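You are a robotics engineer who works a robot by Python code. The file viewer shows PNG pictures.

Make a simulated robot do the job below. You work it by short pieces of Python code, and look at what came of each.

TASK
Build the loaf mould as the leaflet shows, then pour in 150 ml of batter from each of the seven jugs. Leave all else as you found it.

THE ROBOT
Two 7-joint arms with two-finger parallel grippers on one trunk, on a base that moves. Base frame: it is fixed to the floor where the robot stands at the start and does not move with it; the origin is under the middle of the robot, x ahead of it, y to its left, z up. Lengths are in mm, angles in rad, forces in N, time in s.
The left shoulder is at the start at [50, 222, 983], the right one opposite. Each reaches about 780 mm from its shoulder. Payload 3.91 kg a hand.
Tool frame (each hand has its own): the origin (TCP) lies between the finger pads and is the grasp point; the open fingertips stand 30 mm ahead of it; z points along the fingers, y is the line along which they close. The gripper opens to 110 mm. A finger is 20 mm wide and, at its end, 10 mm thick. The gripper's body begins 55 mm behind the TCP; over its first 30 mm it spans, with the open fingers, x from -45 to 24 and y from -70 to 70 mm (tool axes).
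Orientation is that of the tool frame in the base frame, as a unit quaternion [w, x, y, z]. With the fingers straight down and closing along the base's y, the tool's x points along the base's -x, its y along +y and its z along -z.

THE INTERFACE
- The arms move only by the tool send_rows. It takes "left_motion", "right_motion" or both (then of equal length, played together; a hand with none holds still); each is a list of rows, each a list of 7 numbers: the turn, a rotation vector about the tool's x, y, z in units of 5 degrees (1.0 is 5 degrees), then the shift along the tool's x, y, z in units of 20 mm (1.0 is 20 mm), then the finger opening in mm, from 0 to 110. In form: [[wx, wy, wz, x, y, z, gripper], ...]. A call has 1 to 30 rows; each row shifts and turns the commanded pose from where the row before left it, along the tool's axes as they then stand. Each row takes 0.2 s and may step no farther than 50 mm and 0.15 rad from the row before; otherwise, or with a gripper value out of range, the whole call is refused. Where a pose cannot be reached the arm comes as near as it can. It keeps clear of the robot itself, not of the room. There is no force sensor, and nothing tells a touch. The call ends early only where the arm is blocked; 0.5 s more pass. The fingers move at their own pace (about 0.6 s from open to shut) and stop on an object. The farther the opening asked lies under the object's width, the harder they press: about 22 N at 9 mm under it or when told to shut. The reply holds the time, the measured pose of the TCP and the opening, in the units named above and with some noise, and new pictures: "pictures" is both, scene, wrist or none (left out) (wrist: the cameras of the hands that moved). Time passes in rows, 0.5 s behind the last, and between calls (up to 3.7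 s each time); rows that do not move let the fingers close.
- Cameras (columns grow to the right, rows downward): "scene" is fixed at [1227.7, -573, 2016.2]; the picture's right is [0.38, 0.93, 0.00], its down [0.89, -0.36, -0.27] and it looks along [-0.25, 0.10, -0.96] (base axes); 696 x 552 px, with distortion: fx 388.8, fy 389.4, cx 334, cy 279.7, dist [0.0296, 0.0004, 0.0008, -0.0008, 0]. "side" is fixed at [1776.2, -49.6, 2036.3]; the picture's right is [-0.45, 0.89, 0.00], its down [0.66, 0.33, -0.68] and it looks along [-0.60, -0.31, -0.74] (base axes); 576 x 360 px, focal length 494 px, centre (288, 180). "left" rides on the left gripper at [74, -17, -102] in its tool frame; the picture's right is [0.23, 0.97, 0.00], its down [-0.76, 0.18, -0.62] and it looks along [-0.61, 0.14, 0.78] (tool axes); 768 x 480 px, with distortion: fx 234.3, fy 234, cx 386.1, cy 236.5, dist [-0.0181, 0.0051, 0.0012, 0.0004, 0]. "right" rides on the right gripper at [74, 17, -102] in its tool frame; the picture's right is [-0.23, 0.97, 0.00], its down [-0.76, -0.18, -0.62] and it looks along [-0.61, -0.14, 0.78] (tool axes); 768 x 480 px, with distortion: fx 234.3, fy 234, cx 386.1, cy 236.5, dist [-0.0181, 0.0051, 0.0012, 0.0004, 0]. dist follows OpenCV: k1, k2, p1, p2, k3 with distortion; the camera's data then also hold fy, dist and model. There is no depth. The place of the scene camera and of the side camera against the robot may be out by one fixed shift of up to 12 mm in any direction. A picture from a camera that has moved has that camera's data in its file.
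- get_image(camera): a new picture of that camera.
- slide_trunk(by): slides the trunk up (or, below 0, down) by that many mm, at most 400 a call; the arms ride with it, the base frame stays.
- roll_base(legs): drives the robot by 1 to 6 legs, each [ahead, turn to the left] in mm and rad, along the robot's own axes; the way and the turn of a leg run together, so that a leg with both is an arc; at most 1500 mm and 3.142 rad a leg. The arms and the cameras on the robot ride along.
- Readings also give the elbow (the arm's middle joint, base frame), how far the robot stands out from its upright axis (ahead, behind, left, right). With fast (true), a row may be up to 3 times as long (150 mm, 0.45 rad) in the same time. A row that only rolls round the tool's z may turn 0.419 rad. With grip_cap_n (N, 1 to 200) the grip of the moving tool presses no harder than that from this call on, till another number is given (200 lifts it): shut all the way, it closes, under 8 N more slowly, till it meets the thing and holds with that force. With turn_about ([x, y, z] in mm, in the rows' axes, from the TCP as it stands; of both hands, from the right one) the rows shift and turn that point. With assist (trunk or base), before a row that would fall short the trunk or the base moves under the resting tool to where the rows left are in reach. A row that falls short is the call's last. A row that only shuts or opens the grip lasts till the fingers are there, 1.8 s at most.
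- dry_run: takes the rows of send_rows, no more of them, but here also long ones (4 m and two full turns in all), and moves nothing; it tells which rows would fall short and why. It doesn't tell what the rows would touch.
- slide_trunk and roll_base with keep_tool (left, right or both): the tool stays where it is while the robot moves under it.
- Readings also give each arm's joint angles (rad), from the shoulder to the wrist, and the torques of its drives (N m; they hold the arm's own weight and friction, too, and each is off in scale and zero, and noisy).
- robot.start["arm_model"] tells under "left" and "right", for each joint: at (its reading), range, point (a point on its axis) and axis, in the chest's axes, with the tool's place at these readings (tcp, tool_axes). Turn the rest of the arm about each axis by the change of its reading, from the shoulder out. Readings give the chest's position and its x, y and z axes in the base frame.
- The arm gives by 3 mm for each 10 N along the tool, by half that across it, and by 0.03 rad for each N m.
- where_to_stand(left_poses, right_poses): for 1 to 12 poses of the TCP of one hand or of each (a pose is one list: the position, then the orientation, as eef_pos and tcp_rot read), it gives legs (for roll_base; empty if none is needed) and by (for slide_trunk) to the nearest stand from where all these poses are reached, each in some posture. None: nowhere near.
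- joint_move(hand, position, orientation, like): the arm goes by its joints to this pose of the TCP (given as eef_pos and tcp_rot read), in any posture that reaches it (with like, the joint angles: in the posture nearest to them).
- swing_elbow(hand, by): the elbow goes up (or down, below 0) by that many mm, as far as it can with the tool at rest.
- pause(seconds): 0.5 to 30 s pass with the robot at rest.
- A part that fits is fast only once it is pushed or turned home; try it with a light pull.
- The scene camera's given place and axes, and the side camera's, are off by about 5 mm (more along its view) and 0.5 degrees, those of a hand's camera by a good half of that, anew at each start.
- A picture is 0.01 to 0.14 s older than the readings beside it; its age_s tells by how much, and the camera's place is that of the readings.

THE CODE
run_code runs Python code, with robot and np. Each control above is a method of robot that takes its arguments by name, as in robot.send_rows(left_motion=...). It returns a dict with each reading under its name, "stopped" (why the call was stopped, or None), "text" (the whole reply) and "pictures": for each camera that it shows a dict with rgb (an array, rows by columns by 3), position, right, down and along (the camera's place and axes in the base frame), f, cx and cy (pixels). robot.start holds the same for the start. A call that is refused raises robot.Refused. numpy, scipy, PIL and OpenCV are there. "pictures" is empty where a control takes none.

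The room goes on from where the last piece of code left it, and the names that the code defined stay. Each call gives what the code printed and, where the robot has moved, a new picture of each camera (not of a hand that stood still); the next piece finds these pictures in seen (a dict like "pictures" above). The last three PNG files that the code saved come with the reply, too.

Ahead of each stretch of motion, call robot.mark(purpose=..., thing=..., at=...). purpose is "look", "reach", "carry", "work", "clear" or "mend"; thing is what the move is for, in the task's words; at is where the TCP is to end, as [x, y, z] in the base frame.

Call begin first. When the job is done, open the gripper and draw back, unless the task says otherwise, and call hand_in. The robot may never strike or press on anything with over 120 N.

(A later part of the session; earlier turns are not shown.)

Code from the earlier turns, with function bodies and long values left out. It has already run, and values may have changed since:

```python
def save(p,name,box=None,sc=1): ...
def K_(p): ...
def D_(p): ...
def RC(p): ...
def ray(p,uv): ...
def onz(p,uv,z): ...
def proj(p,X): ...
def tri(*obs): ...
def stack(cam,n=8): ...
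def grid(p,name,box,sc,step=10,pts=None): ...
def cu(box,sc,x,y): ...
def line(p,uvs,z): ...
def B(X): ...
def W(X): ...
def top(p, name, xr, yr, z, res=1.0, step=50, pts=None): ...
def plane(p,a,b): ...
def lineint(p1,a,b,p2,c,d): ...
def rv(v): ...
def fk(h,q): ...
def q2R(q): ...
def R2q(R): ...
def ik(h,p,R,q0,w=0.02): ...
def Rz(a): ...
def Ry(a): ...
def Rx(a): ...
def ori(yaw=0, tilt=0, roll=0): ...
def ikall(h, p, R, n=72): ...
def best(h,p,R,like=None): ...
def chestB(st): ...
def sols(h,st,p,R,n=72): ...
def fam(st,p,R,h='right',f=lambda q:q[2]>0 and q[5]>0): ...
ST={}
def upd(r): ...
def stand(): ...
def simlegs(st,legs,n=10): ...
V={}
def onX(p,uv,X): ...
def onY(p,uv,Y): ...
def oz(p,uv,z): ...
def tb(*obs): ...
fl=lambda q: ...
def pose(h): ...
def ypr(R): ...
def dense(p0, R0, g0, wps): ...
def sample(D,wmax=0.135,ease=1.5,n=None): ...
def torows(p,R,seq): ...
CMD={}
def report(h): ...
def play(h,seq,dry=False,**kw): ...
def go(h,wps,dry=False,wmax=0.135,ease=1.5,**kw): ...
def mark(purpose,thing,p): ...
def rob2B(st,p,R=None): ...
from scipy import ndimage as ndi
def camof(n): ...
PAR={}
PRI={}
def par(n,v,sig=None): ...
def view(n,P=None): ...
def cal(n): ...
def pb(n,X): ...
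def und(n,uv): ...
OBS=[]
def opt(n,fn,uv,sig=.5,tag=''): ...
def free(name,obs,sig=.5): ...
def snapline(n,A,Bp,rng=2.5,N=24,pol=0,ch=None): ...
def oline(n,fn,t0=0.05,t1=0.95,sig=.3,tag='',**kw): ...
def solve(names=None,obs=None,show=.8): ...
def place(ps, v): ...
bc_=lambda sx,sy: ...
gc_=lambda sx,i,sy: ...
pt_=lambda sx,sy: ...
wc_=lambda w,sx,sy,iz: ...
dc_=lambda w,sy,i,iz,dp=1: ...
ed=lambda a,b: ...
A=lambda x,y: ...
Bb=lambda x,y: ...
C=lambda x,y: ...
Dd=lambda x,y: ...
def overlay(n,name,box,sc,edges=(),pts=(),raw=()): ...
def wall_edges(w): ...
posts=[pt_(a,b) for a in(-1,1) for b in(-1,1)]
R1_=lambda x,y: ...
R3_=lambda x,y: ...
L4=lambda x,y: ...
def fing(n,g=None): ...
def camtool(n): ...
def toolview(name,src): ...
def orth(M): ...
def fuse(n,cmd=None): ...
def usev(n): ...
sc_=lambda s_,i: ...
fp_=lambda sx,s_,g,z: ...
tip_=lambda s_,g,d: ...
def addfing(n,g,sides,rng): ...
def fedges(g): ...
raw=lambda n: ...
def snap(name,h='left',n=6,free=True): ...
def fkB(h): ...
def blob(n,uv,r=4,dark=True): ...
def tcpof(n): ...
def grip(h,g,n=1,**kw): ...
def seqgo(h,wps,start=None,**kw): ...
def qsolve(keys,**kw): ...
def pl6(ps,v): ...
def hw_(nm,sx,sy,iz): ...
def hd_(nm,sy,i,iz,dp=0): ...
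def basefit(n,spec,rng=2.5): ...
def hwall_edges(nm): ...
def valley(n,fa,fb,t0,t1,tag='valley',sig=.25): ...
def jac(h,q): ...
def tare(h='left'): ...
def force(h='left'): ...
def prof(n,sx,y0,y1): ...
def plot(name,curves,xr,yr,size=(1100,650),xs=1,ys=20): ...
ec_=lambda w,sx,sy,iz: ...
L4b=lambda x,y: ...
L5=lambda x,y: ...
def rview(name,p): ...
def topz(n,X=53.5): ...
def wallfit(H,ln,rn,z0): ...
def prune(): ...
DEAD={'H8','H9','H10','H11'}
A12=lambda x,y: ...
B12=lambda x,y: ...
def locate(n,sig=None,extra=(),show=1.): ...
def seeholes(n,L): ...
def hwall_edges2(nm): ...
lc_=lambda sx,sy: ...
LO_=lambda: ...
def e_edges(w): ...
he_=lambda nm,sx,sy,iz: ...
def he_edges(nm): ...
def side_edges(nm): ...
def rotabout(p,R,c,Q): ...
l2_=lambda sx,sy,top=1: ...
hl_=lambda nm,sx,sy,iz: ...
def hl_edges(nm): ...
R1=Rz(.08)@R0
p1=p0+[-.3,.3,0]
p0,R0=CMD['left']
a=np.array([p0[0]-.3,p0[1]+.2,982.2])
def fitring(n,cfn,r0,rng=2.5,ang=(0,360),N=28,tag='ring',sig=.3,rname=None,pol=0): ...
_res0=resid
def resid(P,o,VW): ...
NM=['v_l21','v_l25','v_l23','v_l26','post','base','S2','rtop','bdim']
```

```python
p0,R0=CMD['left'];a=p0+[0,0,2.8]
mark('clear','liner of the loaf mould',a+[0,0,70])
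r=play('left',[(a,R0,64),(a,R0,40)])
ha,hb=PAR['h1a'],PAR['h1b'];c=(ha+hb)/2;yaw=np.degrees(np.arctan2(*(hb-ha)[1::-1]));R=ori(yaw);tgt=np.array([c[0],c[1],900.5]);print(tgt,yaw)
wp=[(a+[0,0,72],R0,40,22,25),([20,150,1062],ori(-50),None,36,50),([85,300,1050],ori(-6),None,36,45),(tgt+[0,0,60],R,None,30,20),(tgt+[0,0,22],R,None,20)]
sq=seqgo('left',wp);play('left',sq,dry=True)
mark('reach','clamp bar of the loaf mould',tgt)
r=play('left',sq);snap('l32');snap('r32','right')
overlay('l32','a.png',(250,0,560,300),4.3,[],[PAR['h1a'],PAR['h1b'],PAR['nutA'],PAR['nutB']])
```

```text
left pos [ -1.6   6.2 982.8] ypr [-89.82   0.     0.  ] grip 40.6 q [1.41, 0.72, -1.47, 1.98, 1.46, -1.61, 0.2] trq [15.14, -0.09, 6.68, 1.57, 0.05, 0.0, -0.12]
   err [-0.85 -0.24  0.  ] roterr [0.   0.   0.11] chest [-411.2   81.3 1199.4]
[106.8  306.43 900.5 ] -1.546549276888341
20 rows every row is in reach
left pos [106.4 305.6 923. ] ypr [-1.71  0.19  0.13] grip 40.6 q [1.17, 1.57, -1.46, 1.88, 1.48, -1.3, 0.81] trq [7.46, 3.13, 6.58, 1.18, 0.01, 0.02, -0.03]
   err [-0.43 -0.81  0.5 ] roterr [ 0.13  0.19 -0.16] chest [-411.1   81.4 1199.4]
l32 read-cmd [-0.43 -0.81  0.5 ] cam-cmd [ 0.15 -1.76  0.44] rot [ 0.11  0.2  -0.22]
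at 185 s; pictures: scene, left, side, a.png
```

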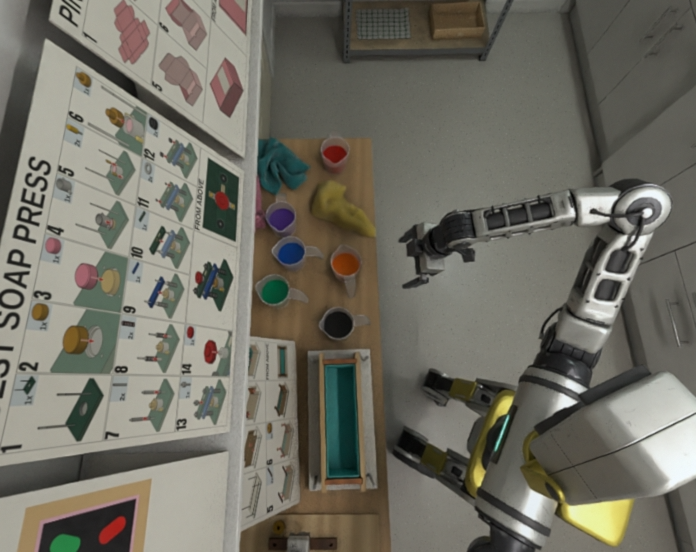

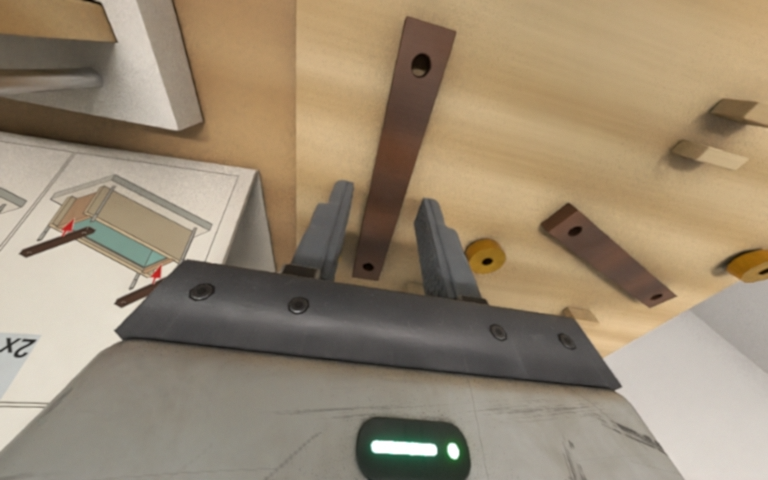

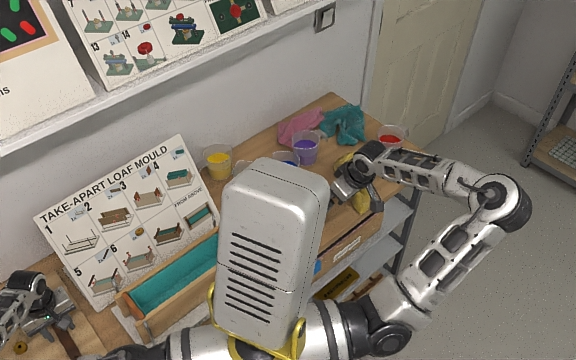

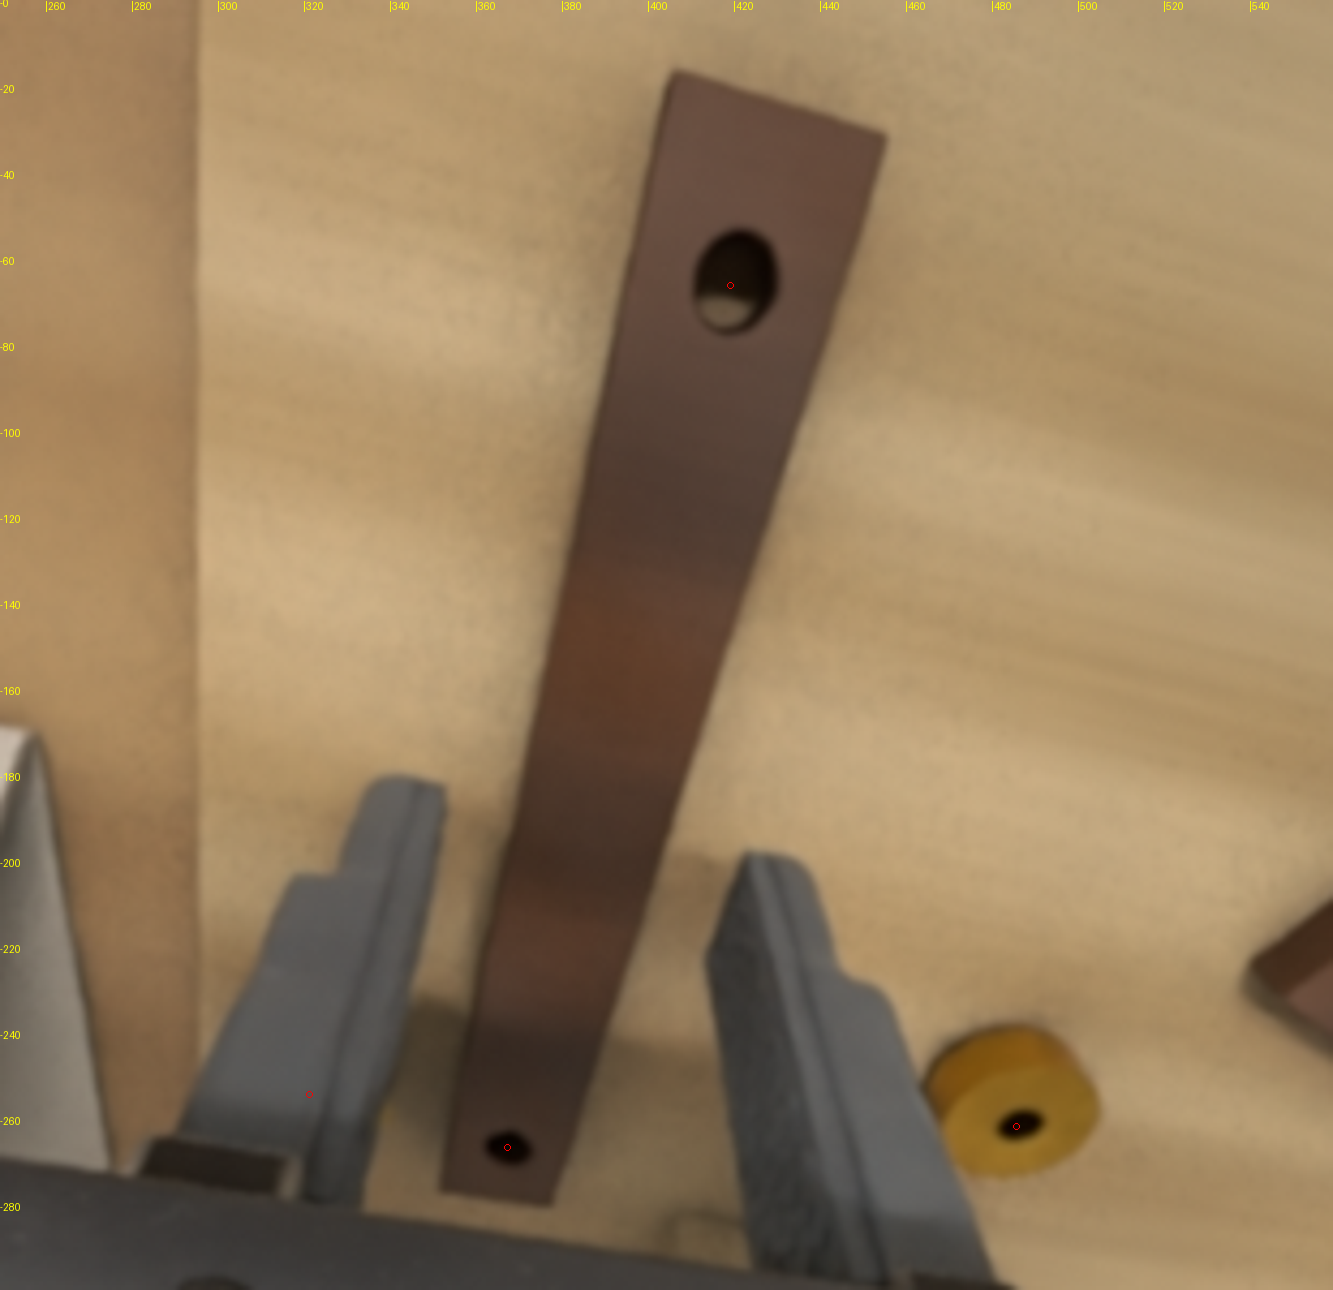

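```python
par('kdim',[86,12,71,4.5,10.5],[2,1,.15,.5,1])
kb_=lambda nm,x,y,z=0:(lambda P:pl6(P[nm],[x*P['kdim'][0],y*P['kdim'][1],-z*P['kdim'][4]]))
kh_=lambda nm,s_,z=0:(lambda P:pl6(P[nm],[s_*P['kdim'][2],0,-z*P['kdim'][4]]))
def bar_edges(nm): return [ed(kb_(nm,-1,s_),kb_(nm,1,s_)) for s_ in(-1,1)]+[ed(kb_(nm,s_,-1),kb_(nm,s_,1)) for s_ in(-1,1)]
par('K1',[106.8,306.4,879.2,0,0,-1.55],[1,1,.5,.05,.05,.4]);n='l32'
opt(n,kh_('K1',-1),cu((250,0),4.3,736,282),.8,'k');opt(n,kh_('K1',1),blob(n,(367,266),7),.4,'k')
opt(n,kb_('K1',-1,1),cu((250,0),4.3,889,134),.6,'k');opt(n,kb_('K1',-1,-1),cu((250,0),4.3,674,68),.8,'k')
seeholes(n,[('nutB',7),('h2a',7),('h2b',4)])
solve(['v_l32','K1','kdim'],[o for o in OBS if o['n']==n])
fitring(n,kh_('K1',-1),4.5,rname=lambda P:P['kdim'][3],ang=(60,300));oline(n,ed(kb_('K1',-1,1),kb_('K1',1,1)),.03,.95,tag='k');oline(n,ed(kb_('K1',1,-1),kb_('K1',1,1)),.2,.8,tag='k',N=8);oline(n,ed(kb_('K1',-1,-1),kb_('K1',-1,1)),.15,.85,tag='k',N=12)
oline(n,ed(kb_('K1',-1,-1,1),kb_('K1',1,-1,1)),.03,.95,tag='k')
solve(['v_l32','K1','kdim'],[o for o in OBS if o['n']==n],show=.5);t,Rt=tcpof(n);OFF=t-CMD['left'][0];print(t,OFF,ypr(Rt))
k=PAR['K1'];R=Rz(k[5]-ypr(Rt)[0])@Ry(-.15)@CMD['left'][1];tgt=np.array([k[0],k[1],900.4])-OFF;tare()
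sq=seqgo('left',[(tgt+[0,0,8],R,None,10,3),(tgt,R,None,5)]);r=play('left',sq);F,M=force()
r=grip('left',0);snap('l33')
```

```text
K1 [107.08 306.29 879.23   0.     0.    -1.72] +- [0.38 0.36 0.41 0.05 0.05 0.15]
kdim [86.7  11.71 71.    4.5  10.5 ] +- [0.35 0.22 0.14 0.5  1.  ]
  res l32 k [0.7 0.6]
  res l32 k [-0.4 -0.6]
K1 [107.17 306.22 879.26  -0.    -0.    -1.83] +- [0.32 0.32 0.38 0.05 0.05 0.1 ]
kdim [86.77 11.99 71.    4.72 10.67] +- [0.21 0.1  0.14 0.09 1.  ]
[107.37 305.15 922.72] [ 0.57 -1.28  0.22] [-1.75  0.11  0.07]
left pos [107.6 306.9 900.4] ypr [-1.55 -0.16  0.03] grip 40.6 q [1.13, 1.55, -1.49, 1.86, 1.45, -1.23, 0.82] trq [6.91, 3.29, 6.12, 0.79, 0.09, 0.03, -0.12]
   err [ 0.99 -0.57  0.22] roterr [ 0.03 -0.01  0.07] chest [-411.1   81.4 1199.4]
   hand pushes with N [ 1.   1.3 -1.7] Nm [-0.33  0.27 -0.09]
left pos [107.6 306.8 900.4] ypr [-1.55 -0.16  0.03] grip 23.0 q [1.13, 1.55, -1.49, 1.86, 1.45, -1.23, 0.82] trq [7.71, 3.82, 6.19, 1.16, 0.07, -0.02, -0.09]
   err [ 1.03 -0.66  0.22] roterr [ 0.03 -0.01  0.07] chest [-411.1   81.4 1199.4]
l33 read-cmd [ 1.03 -0.66  0.22] cam-cmd [ 1.03 -0.93  1.06] rot [ 0.02  0.02 -0.04]
at 187 s; pictures: scene, left, side
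```

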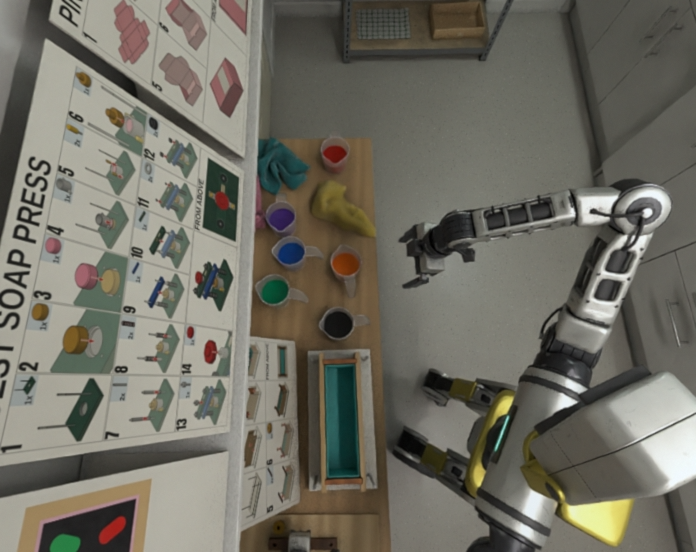

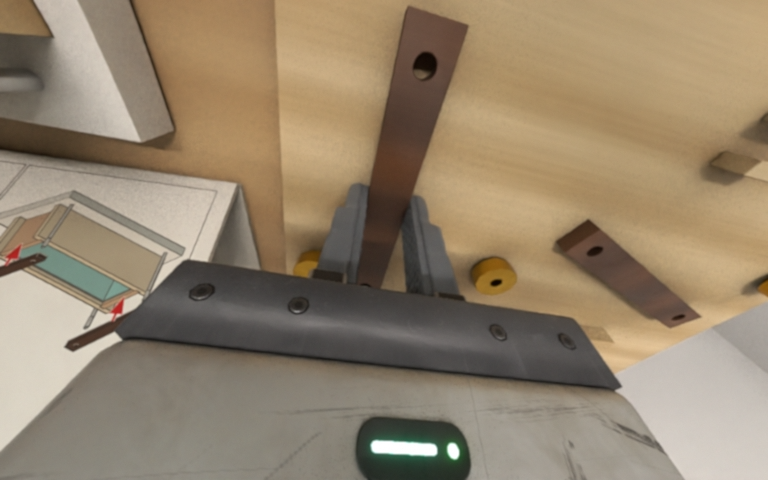

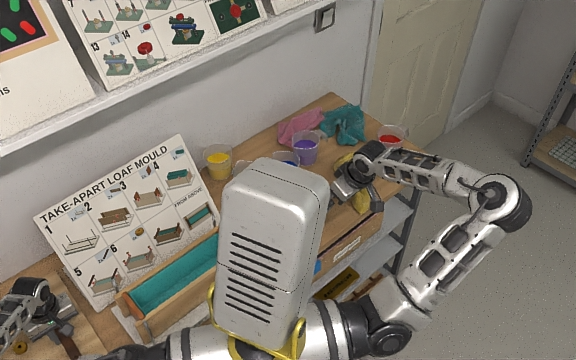

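```python
seeholes('l33',[('nutB',8),('h2a',8),('h2b',5)]);t,Rt=locate('l33');OFF=t-CMD['left'][0]
HK=Rt.T@(PAR['K1'][:3]-t);print(HK)
pc=(pt_(-1,1)(PAR)+pt_(1,1)(PAR))/2;R=ori(PAR['base'][2]);hov=pc+[0,0,4+10.6]-R@np.array([HK[0],0,HK[2]])-[.3,-.5,0];print(hov)
p0,R0=CMD['left']
wp=[(p0+[0,0,30],None,None,16,10),([60,300,1030],R,None,32,40),([5,215,1060],R,None,32,30),(hov+[0,4,12],R,None,20,8),(hov,R,None,8)]
go('left',wp,dry=True)
mark('carry','clamp bar of the loaf mould',hov-[0,0,35])
r=go('left',wp);snap('l34');tare()
t,Rt=tcpof('l34');par('K34',np.r_[t+Rt@np.array([HK[0],0,HK[2]]),0,0,0],[1.,1.,.8,.4,.4,.5])
overlay('l34','a.png',(300,0,560,300),4.6,bar_edges('K34')+side_edges('S1')+side_edges('S2'),posts+[kh_('K34',-1)])
grid(V['l34'],'b.png',(395,35,455,95),14,10)
```

```text
l33 tcp [107.44 306.31 900.21] [-1.72 -0.14  0.02] minus cmd [ 0.84 -1.18  0.03] [ 0.01  0.01 -0.1 ]
[ 0.32 -0.11 20.94]
[  -0.99  153.8  1043.47]
14 rows every row is in reach
left pos [  -1.8  154.2 1043.6] ypr [-0.06 -0.09 -0.07] grip 23.0 q [1.39, 1.26, -1.23, 2.3, 1.64, -1.74, 1.56] trq [9.86, 0.96, 5.76, 0.03, 0.06, 0.01, -0.11]
   err [-0.84  0.44  0.13] roterr [-0.07 -0.09 -0.14] chest [-411.1   81.4 1199.3]
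l34 read-cmd [-0.84  0.44  0.13] cam-cmd [ 1.56 -1.97  1.43] rot [-0.   -0.08 -0.16]
at 191 s; pictures: scene, left, side, a.png, b.png
```

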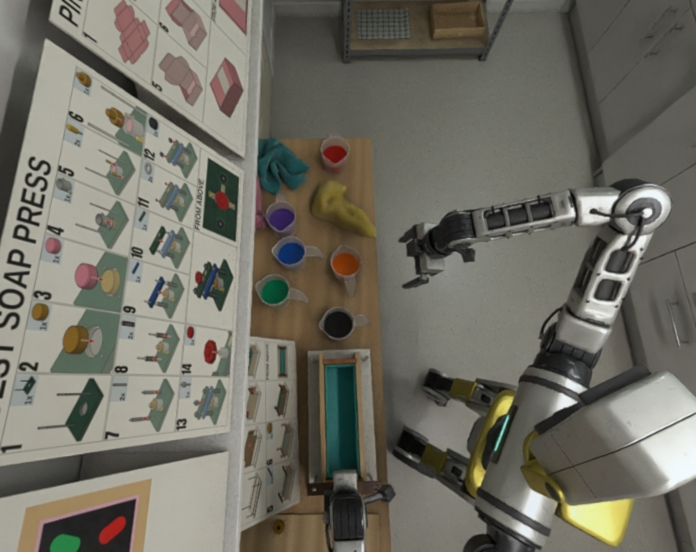

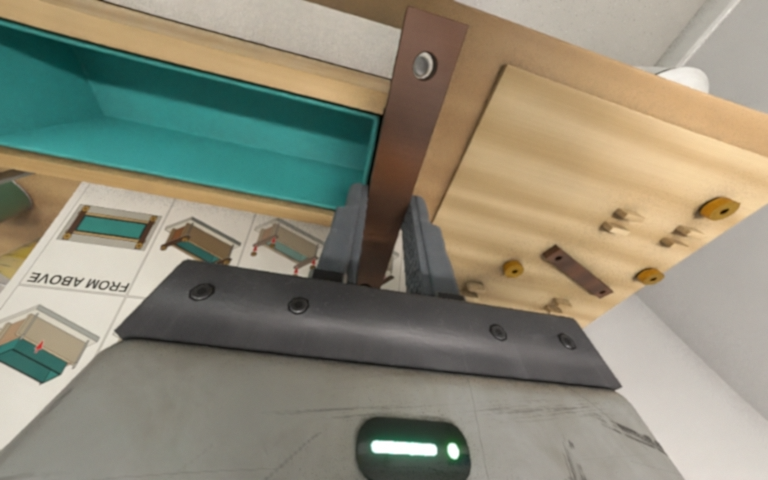

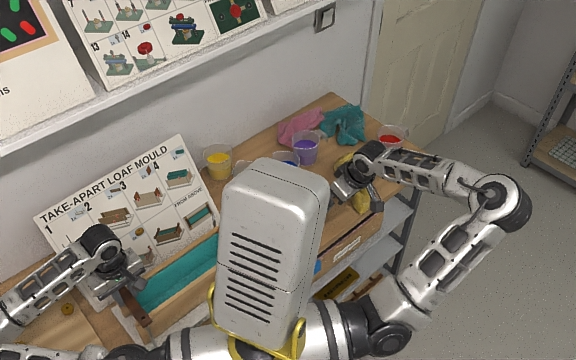

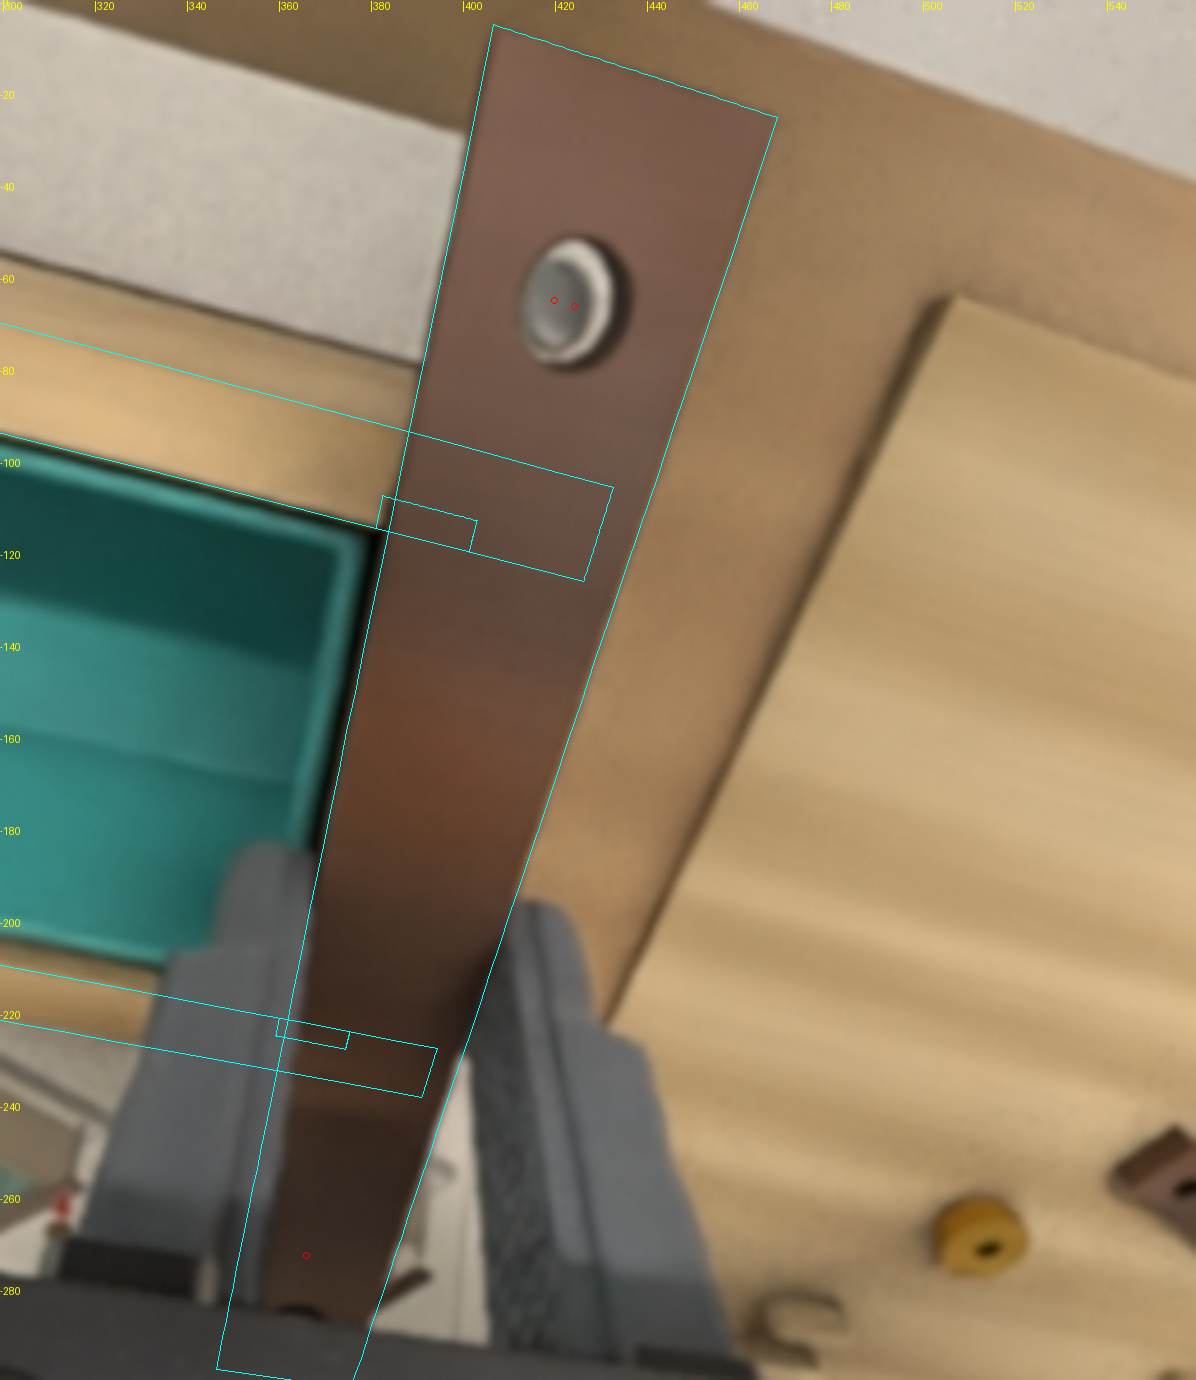

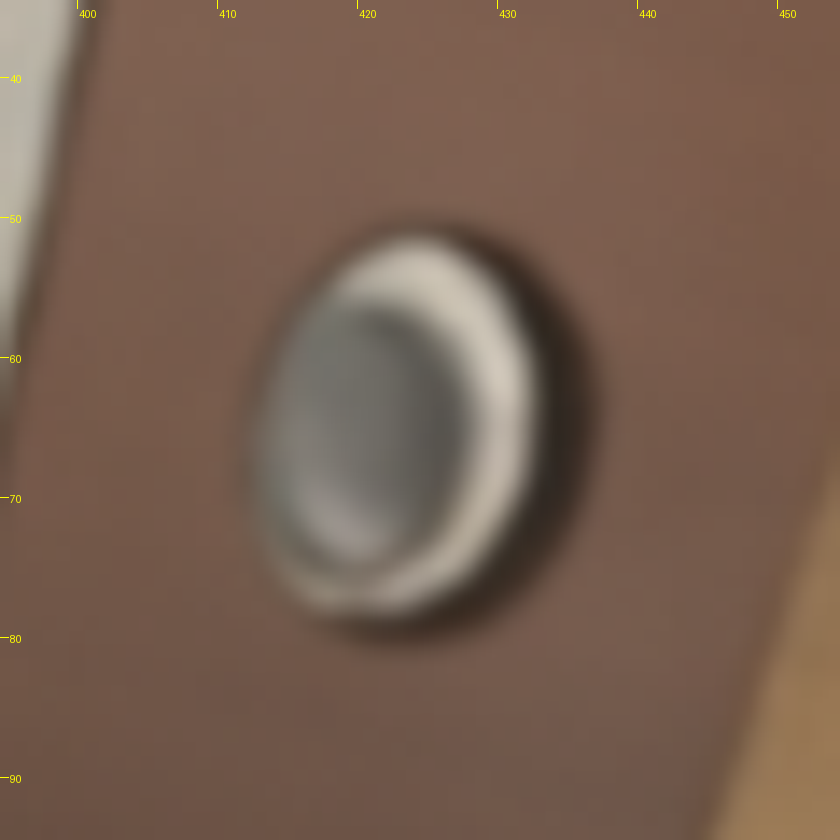

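```python
def barfit(n,H,sy):
    pc_=lambda P:pt_(-1,sy)(P)-[0,0,1]
    fitring(n,kh_(H,-1),4.72,rname=lambda P:P['kdim'][3],ang=(30,200),rng=1.5)
    fitring(n,pc_,4,rname=lambda P:3.95,ang=(10,200),rng=2,pol=1,tag='post ring',N=16)
    oline(n,ed(kb_(H,-1,1),kb_(H,1,1)),.03,.35,tag='k',rng=2);oline(n,ed(kb_(H,-1,1),kb_(H,1,1)),.6,.85,tag='k',rng=2,N=12);oline(n,ed(kb_(H,-1,-1),kb_(H,-1,1)),.15,.85,tag='k',N=12,rng=2)
    ts=(.14,.55) if sy>0 else (.55,.86)
    oline(n,ed(hw_('S2',-1,-1,1),hw_('S2',-1,1,1)),*ts,rng=1.5,tag='S top',pol=0)
    oline(n,ed(hw_('S1',1,-1,1),hw_('S1',1,1,1)),*((.35,.85) if sy>0 else (.2,.6)),rng=2,tag='S top')
    basefit(n,[('b',-1,0)+((.8,.88) if sy>0 else (.15,.4))],rng=2.5)
    solve(['v_'+n,H],[o for o in OBS if o['n']==n],show=.5)
    for s_ in(-1,1): print('hole-post',kh_(H,s_,1)(PAR)-pt_(s_,sy)(PAR))
    print(tcpof(n)[0],ypr(tcpof(n)[1]))
seeholes('l34',[('nutB',4),('h2a',4),('nutC',4),('nutD',5)])
barfit('l34','K34',1)
```

```text
res l34 k (np.float64(-0.12), np.float64(0.79))
  res l34 S top (np.float64(0.08), np.float64(0.57))
K34 [  -1.52  152.97 1023.17   -0.09    0.33   -0.26] +- [0.12 0.2  0.65 0.4  0.39 0.12]
hole-post [-0.57  0.08  4.98]
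hole-post [-0.57 -0.77  4.16]
[  -1.15  152.9  1044.88] [-0.08 -0.11 -0.04]
at 191 s; pictures: none, as the robot has not moved
```

```python
p0,R0=CMD['left'];R1=Rz(.25)@Ry(-.15)@R0;p1=p0+[.55,.35,0]
mark('work','clamp bar of the loaf mould',p1-[0,0,35.5])
r=play('left',[(p1+[0,0,-z],R1,0) for z in(1,2.5,4,5.5,7.5,10)]);F,M=force();snap('l35',free=False)
grid(V['l35'],'b.png',(395,35,455,95),8,10)
if F[2]>-5 and pose('left')[0][2]-CMD['left'][0][2]<2.5:
    a=p1-[0,0,35.5]
    r=go('left',[(a+[0,0,5],R1,None,7,2),(a-[0,0,3],R1,None,3)],ease=1);force();snap('l36',free=False)
    grid(V['l36'],'a.png',(300,0,560,300),4,20)
```

```text
left pos [  -1.1  153.1 1033.1] ypr [ 0.51 -0.09 -0.07] grip 23.0 q [1.36, 1.26, -1.24, 2.3, 1.61, -1.71, 1.56] trq [9.2, 1.38, 5.55, -0.01, -0.07, 0.06, -0.06]
   err [-0.65 -1.02 -0.37] roterr [-0.07  0.06  0.18] chest [-411.1   81.4 1199.3]
   hand pushes with N [-0.1  1.7 -2.2] Nm [-0.38 -0.14  0.05]
l35 read-cmd [-0.65 -1.02 -0.37] cam-cmd [ 0.72 -1.44  0.57] rot [0.01 0.06 0.15]
left pos [  -1.1  152.5 1009.8] ypr [ 0.51 -0.09 -0.07] grip 23.0 q [1.3, 1.27, -1.27, 2.31, 1.54, -1.65, 1.55] trq [5.07, 0.32, 2.47, 0.68, -0.19, 0.28, -0.08]
   err [-0.63 -1.65  4.83] roterr [-0.07  0.06  0.18] chest [-411.8   81.3 1199.5]
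   hand pushes with N [ -2.8  -0.5 -16.5] Nm [-0.19 -0.79  0.03]
l36 read-cmd [-0.63 -1.65  4.83] cam-cmd [ 1.38 -2.19  6.2 ] rot [-0.03 -0.    0.17]
at 194 s; pictures: scene, left, side, b.png, a.png
```

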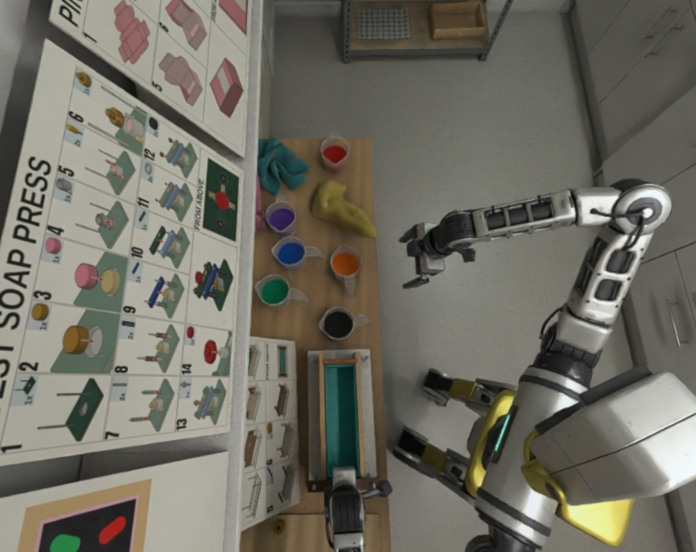

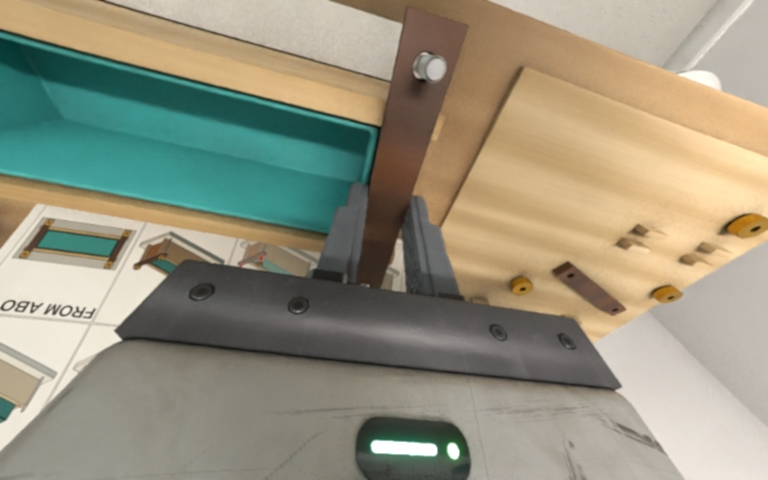

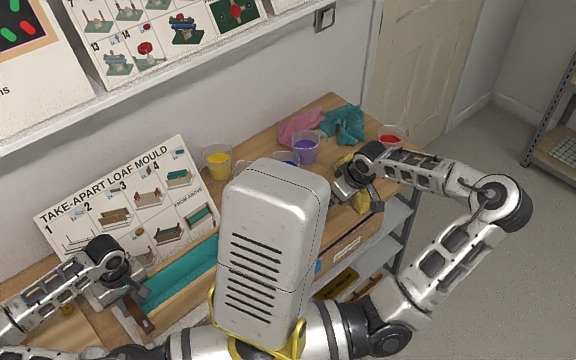

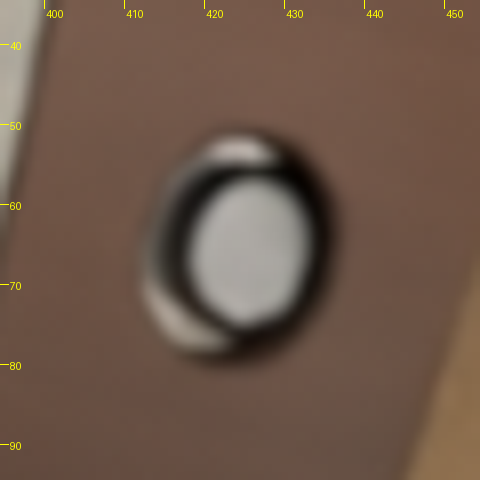

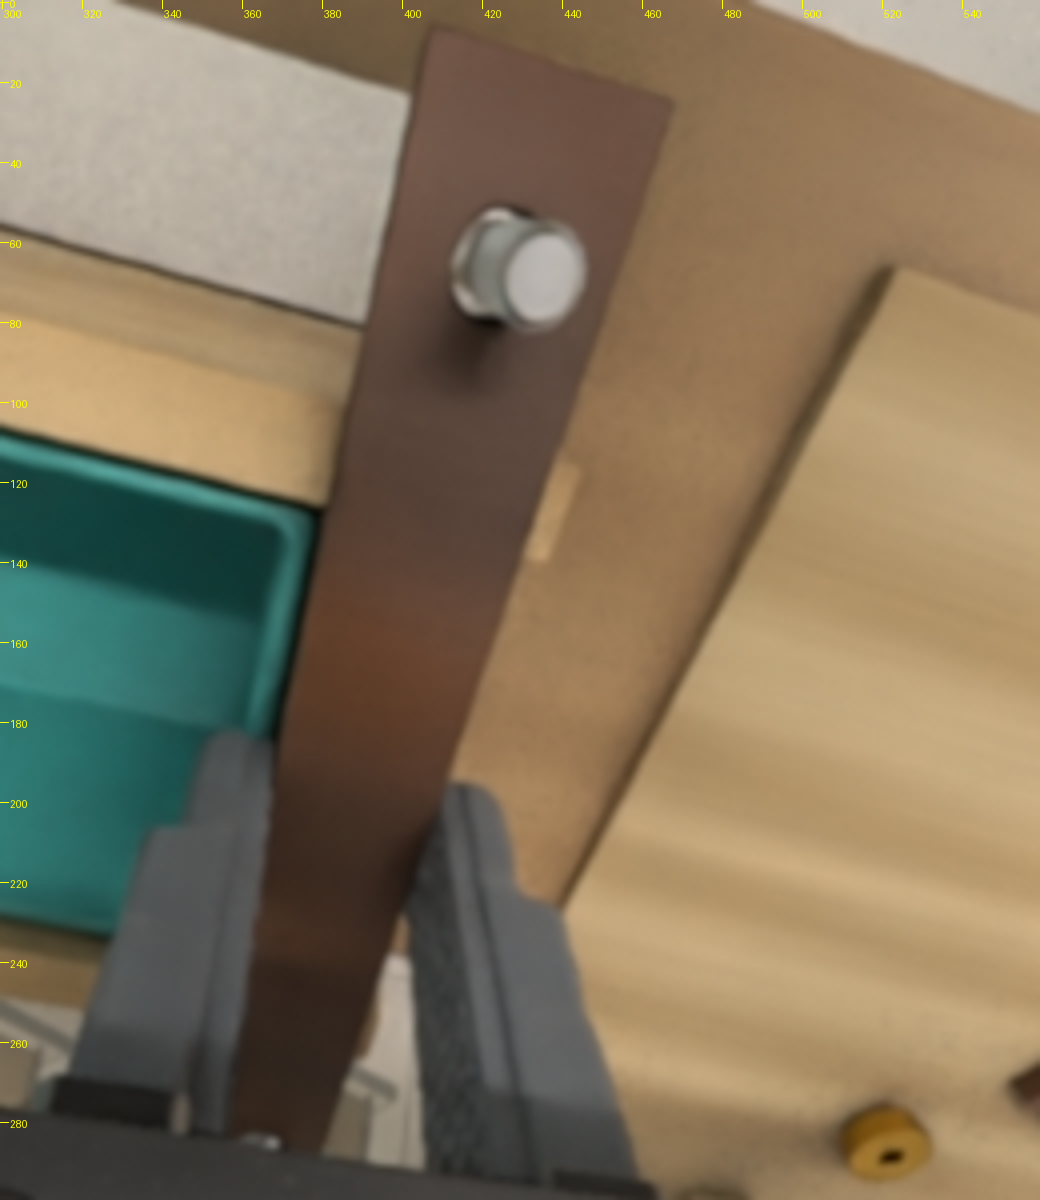

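```python
p0,R0=CMD['left'];a=p0+[0,0,4.5]
mark('clear','clamp bar of the loaf mould',a+[0,0,45])
r=play('left',[(a,R0,0),(a,R0,40)])
ha,hb=PAR['h2a'],PAR['h2b'];c=(ha+hb)/2;yaw=np.degrees(np.arctan2(*(hb-ha)[1::-1]));R=ori(yaw-.1);tgt=np.array([c[0]-.5,c[1]+1,900.2]);print(tgt,yaw)
wp=[(a+[0,0,42],R0,40,20,22),([45,280,1045],ori(20),None,36,50),(tgt+[-8,-15,70],R,None,36,30),(tgt+[0,0,22],R,None,20)]
sq=seqgo('left',wp);play('left',sq,dry=True)
mark('reach','second clamp bar of the loaf mould',tgt)
r=play('left',sq);snap('l37');n='l37'
par('K2',[c[0],c[1],879.25,0,0,yaw],[1,1,.4,.05,.05,.4])
seeholes(n,[('nutC',5)]);opt(n,kh_('K2',1),blob(n,pb(n,hb)[0],7),.4,'k');free('h2b',[(n,blob(n,pb(n,hb)[0],7))],.4)
fitring(n,kh_('K2',-1),4.72,rname=lambda P:P['kdim'][3],ang=(yaw+60,yaw+300),rng=4)
solve(['v_l37','K2'],[o for o in OBS if o['n']==n])
oline(n,ed(kb_('K2',-1,1),kb_('K2',1,1)),.03,.95,tag='k');oline(n,ed(kb_('K2',-1,-1),kb_('K2',-1,1)),.15,.85,tag='k',N=12);oline(n,ed(kb_('K2',-1,-1,1),kb_('K2',1,-1,1)),.03,.95,tag='k')
solve(['v_l37','K2'],[o for o in OBS if o['n']==n],show=.5);t,Rt=tcpof(n);OFF=t-CMD['left'][0];print(t,OFF,ypr(Rt))
overlay(n,'a.png',(250,0,560,300),4,bar_edges('K2'),[kh_('K2',1),kh_('K2',-1),PAR['nutC']])
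```

```text
left pos [  -1.1  152.5 1009.6] ypr [ 0.51 -0.09 -0.07] grip 40.0 q [1.3, 1.27, -1.27, 2.31, 1.54, -1.66, 1.55] trq [8.99, 1.75, 5.56, 0.88, 0.06, 0.04, -0.05]
   err [-0.63 -1.65  0.13] roterr [-0.07  0.06  0.18] chest [-411.2   81.3 1199.1]
[135.8  517.25 900.2 ] 67.87714776685718
17 rows every row is in reach
left pos [135.9 516.6 920.9] ypr [67.76  0.15  0.07] grip 40.0 q [1.15, 1.74, -1.55, 1.35, 1.74, -1.2, 1.27] trq [3.41, 5.14, 6.17, 0.0, -0.04, 0.08, 0.0]
   err [ 0.05 -0.6  -1.3 ] roterr [-0.11  0.12 -0.02] chest [-411.2   81.3 1199.5]
l37 read-cmd [ 0.05 -0.6  -1.3 ] cam-cmd [-0.2  -2.05  0.75] rot [-0.07  0.09 -0.03]
  res l37 nutC [-0.2 10.5]
  res l37 ring (np.float64(-0.4), np.float64(0.85))
K2 [136.44 516.87 879.3    0.    -0.    67.96] +- [0.3  0.41 0.34 0.05 0.05 0.15]
  res l37 nutC [-0.2 10.4]
  res l37 k [-0.7 -0.7]
  res l37 ring (np.float64(-0.45), np.float64(0.82))
  res l37 k (np.float64(0.49), np.float64(0.16))
  res l37 k (np.float64(-0.19), np.float64(0.94))
K2 [136.67 516.64 879.15   0.01  -0.01  67.71] +- [0.28 0.43 0.35 0.05 0.05 0.12]
[136.42 516.4  922.65] [ 0.62 -0.85  0.45] [67.7   0.04  0.04]
at 198 s; pictures: scene, left, side, a.png
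```

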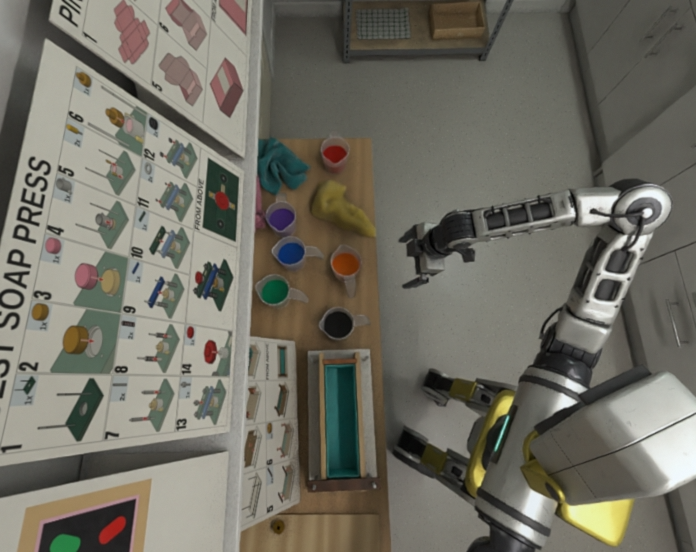

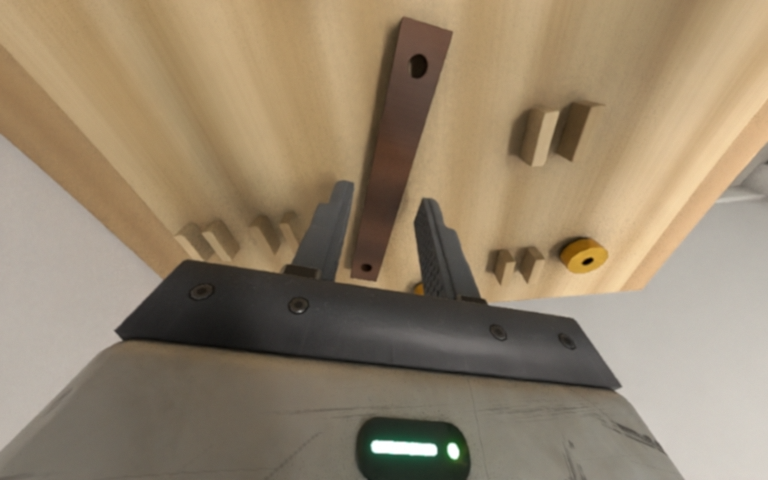

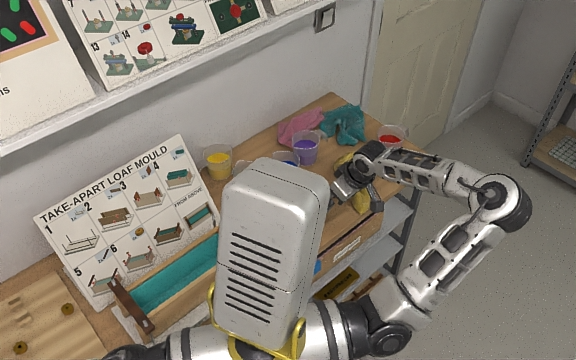

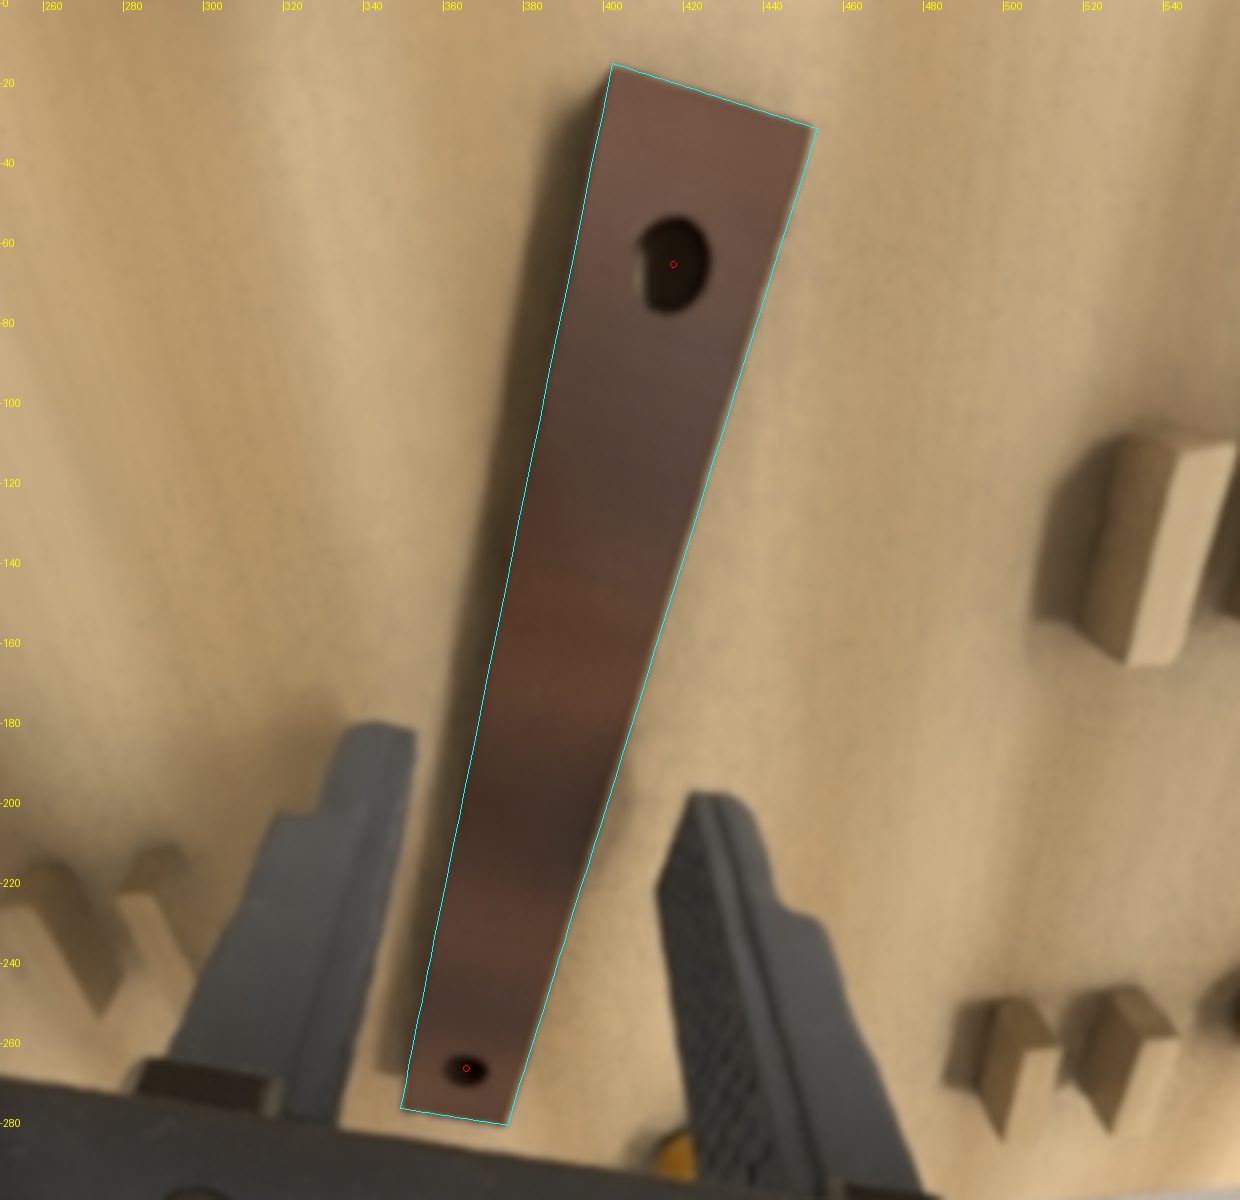

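```python
OBS[:]=[o for o in OBS if not(o['n']=='l37' and o['tag']=='nutC')]
k=PAR['K2'];R=CMD['left'][1];tgt=np.array([k[0],k[1],900.3])-OFF;tare()
sq=seqgo('left',[(tgt+[0,0,8],R,None,10,3),(tgt,R,None,5)]);r=play('left',sq+[(tgt,R,0)]);F,M=force();snap('l38')
assert 21<ST['left_gripper_width']<25
pc=(pt_(-1,-1)(PAR)+pt_(1,-1)(PAR))/2;R=ori(PAR['base'][2]+.1);hov=pc+[0,0,4+10.6+21]-[.3,-.5,0];print(hov)
p0,R0=CMD['left']
wp=[(p0+[0,0,35],None,None,16,12),([90,420,1030],ori(40),None,34,40),([25,270,1066],ori(5),None,38,40),([0,60,1066],R,None,38,40),(hov+[0,25,18],R,None,32,14),(hov,R,None,9)]
go('left',wp,dry=True)
mark('carry','second clamp bar of the loaf mould',hov-[0,0,35])
r=go('left',wp);snap('l39');snap('r39','right');tare()
t,Rt=tcpof('l39');par('K39',np.r_[t-[0,0,21.1],0,0,0],[1.,1.,.8,.4,.4,.5])
overlay('l39','a.png',(300,0,560,300),4.6,bar_edges('K39')+side_edges('S1')+side_edges('S2'),posts+[kh_('K39',-1)])
overlay('r39','b.png',(520,110,680,270),7,bar_edges('K39'),posts+[kh_('K39',-1)])
```

```text
left pos [136.6 516.8 900.1] ypr [67.76  0.    0.  ] grip 23.0 q [1.12, 1.71, -1.59, 1.32, 1.76, -1.13, 1.26] trq [3.96, 5.78, 5.76, -0.63, 0.07, 0.03, -0.02]
   err [ 0.58 -0.66  0.25] roterr [ 0.    0.   -0.02] chest [-411.1   81.4 1199.4]
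   hand pushes with N [ 1.   2.5 -0.3] Nm [-0.61  0.24 -0.02]
l38 read-cmd [ 0.58 -0.66  0.25] cam-cmd [ 0.17 -0.95  1.74] rot [ 0.    0.06 -0.08]
[  -0.91 -141.96 1043.53]
27 rows every row is in reach
left pos [  -0.7 -141.6 1044.3] ypr [ 0.26  0.36 -0.31] grip 23.0 q [1.52, 0.22, -1.38, 1.42, 1.5, -1.74, 1.72] trq [19.0, 0.03, 6.88, 1.31, 0.05, 0.02, -0.05]
   err [0.19 0.31 0.77] roterr [-0.31  0.36  0.08] chest [-411.1   81.4 1199.4]
l39 read-cmd [0.19 0.31 0.77] cam-cmd [ 1.3  -1.36  2.38] rot [-0.24  0.31  0.05]
at 206 s; pictures: scene, left, side, a.png, b.png
```

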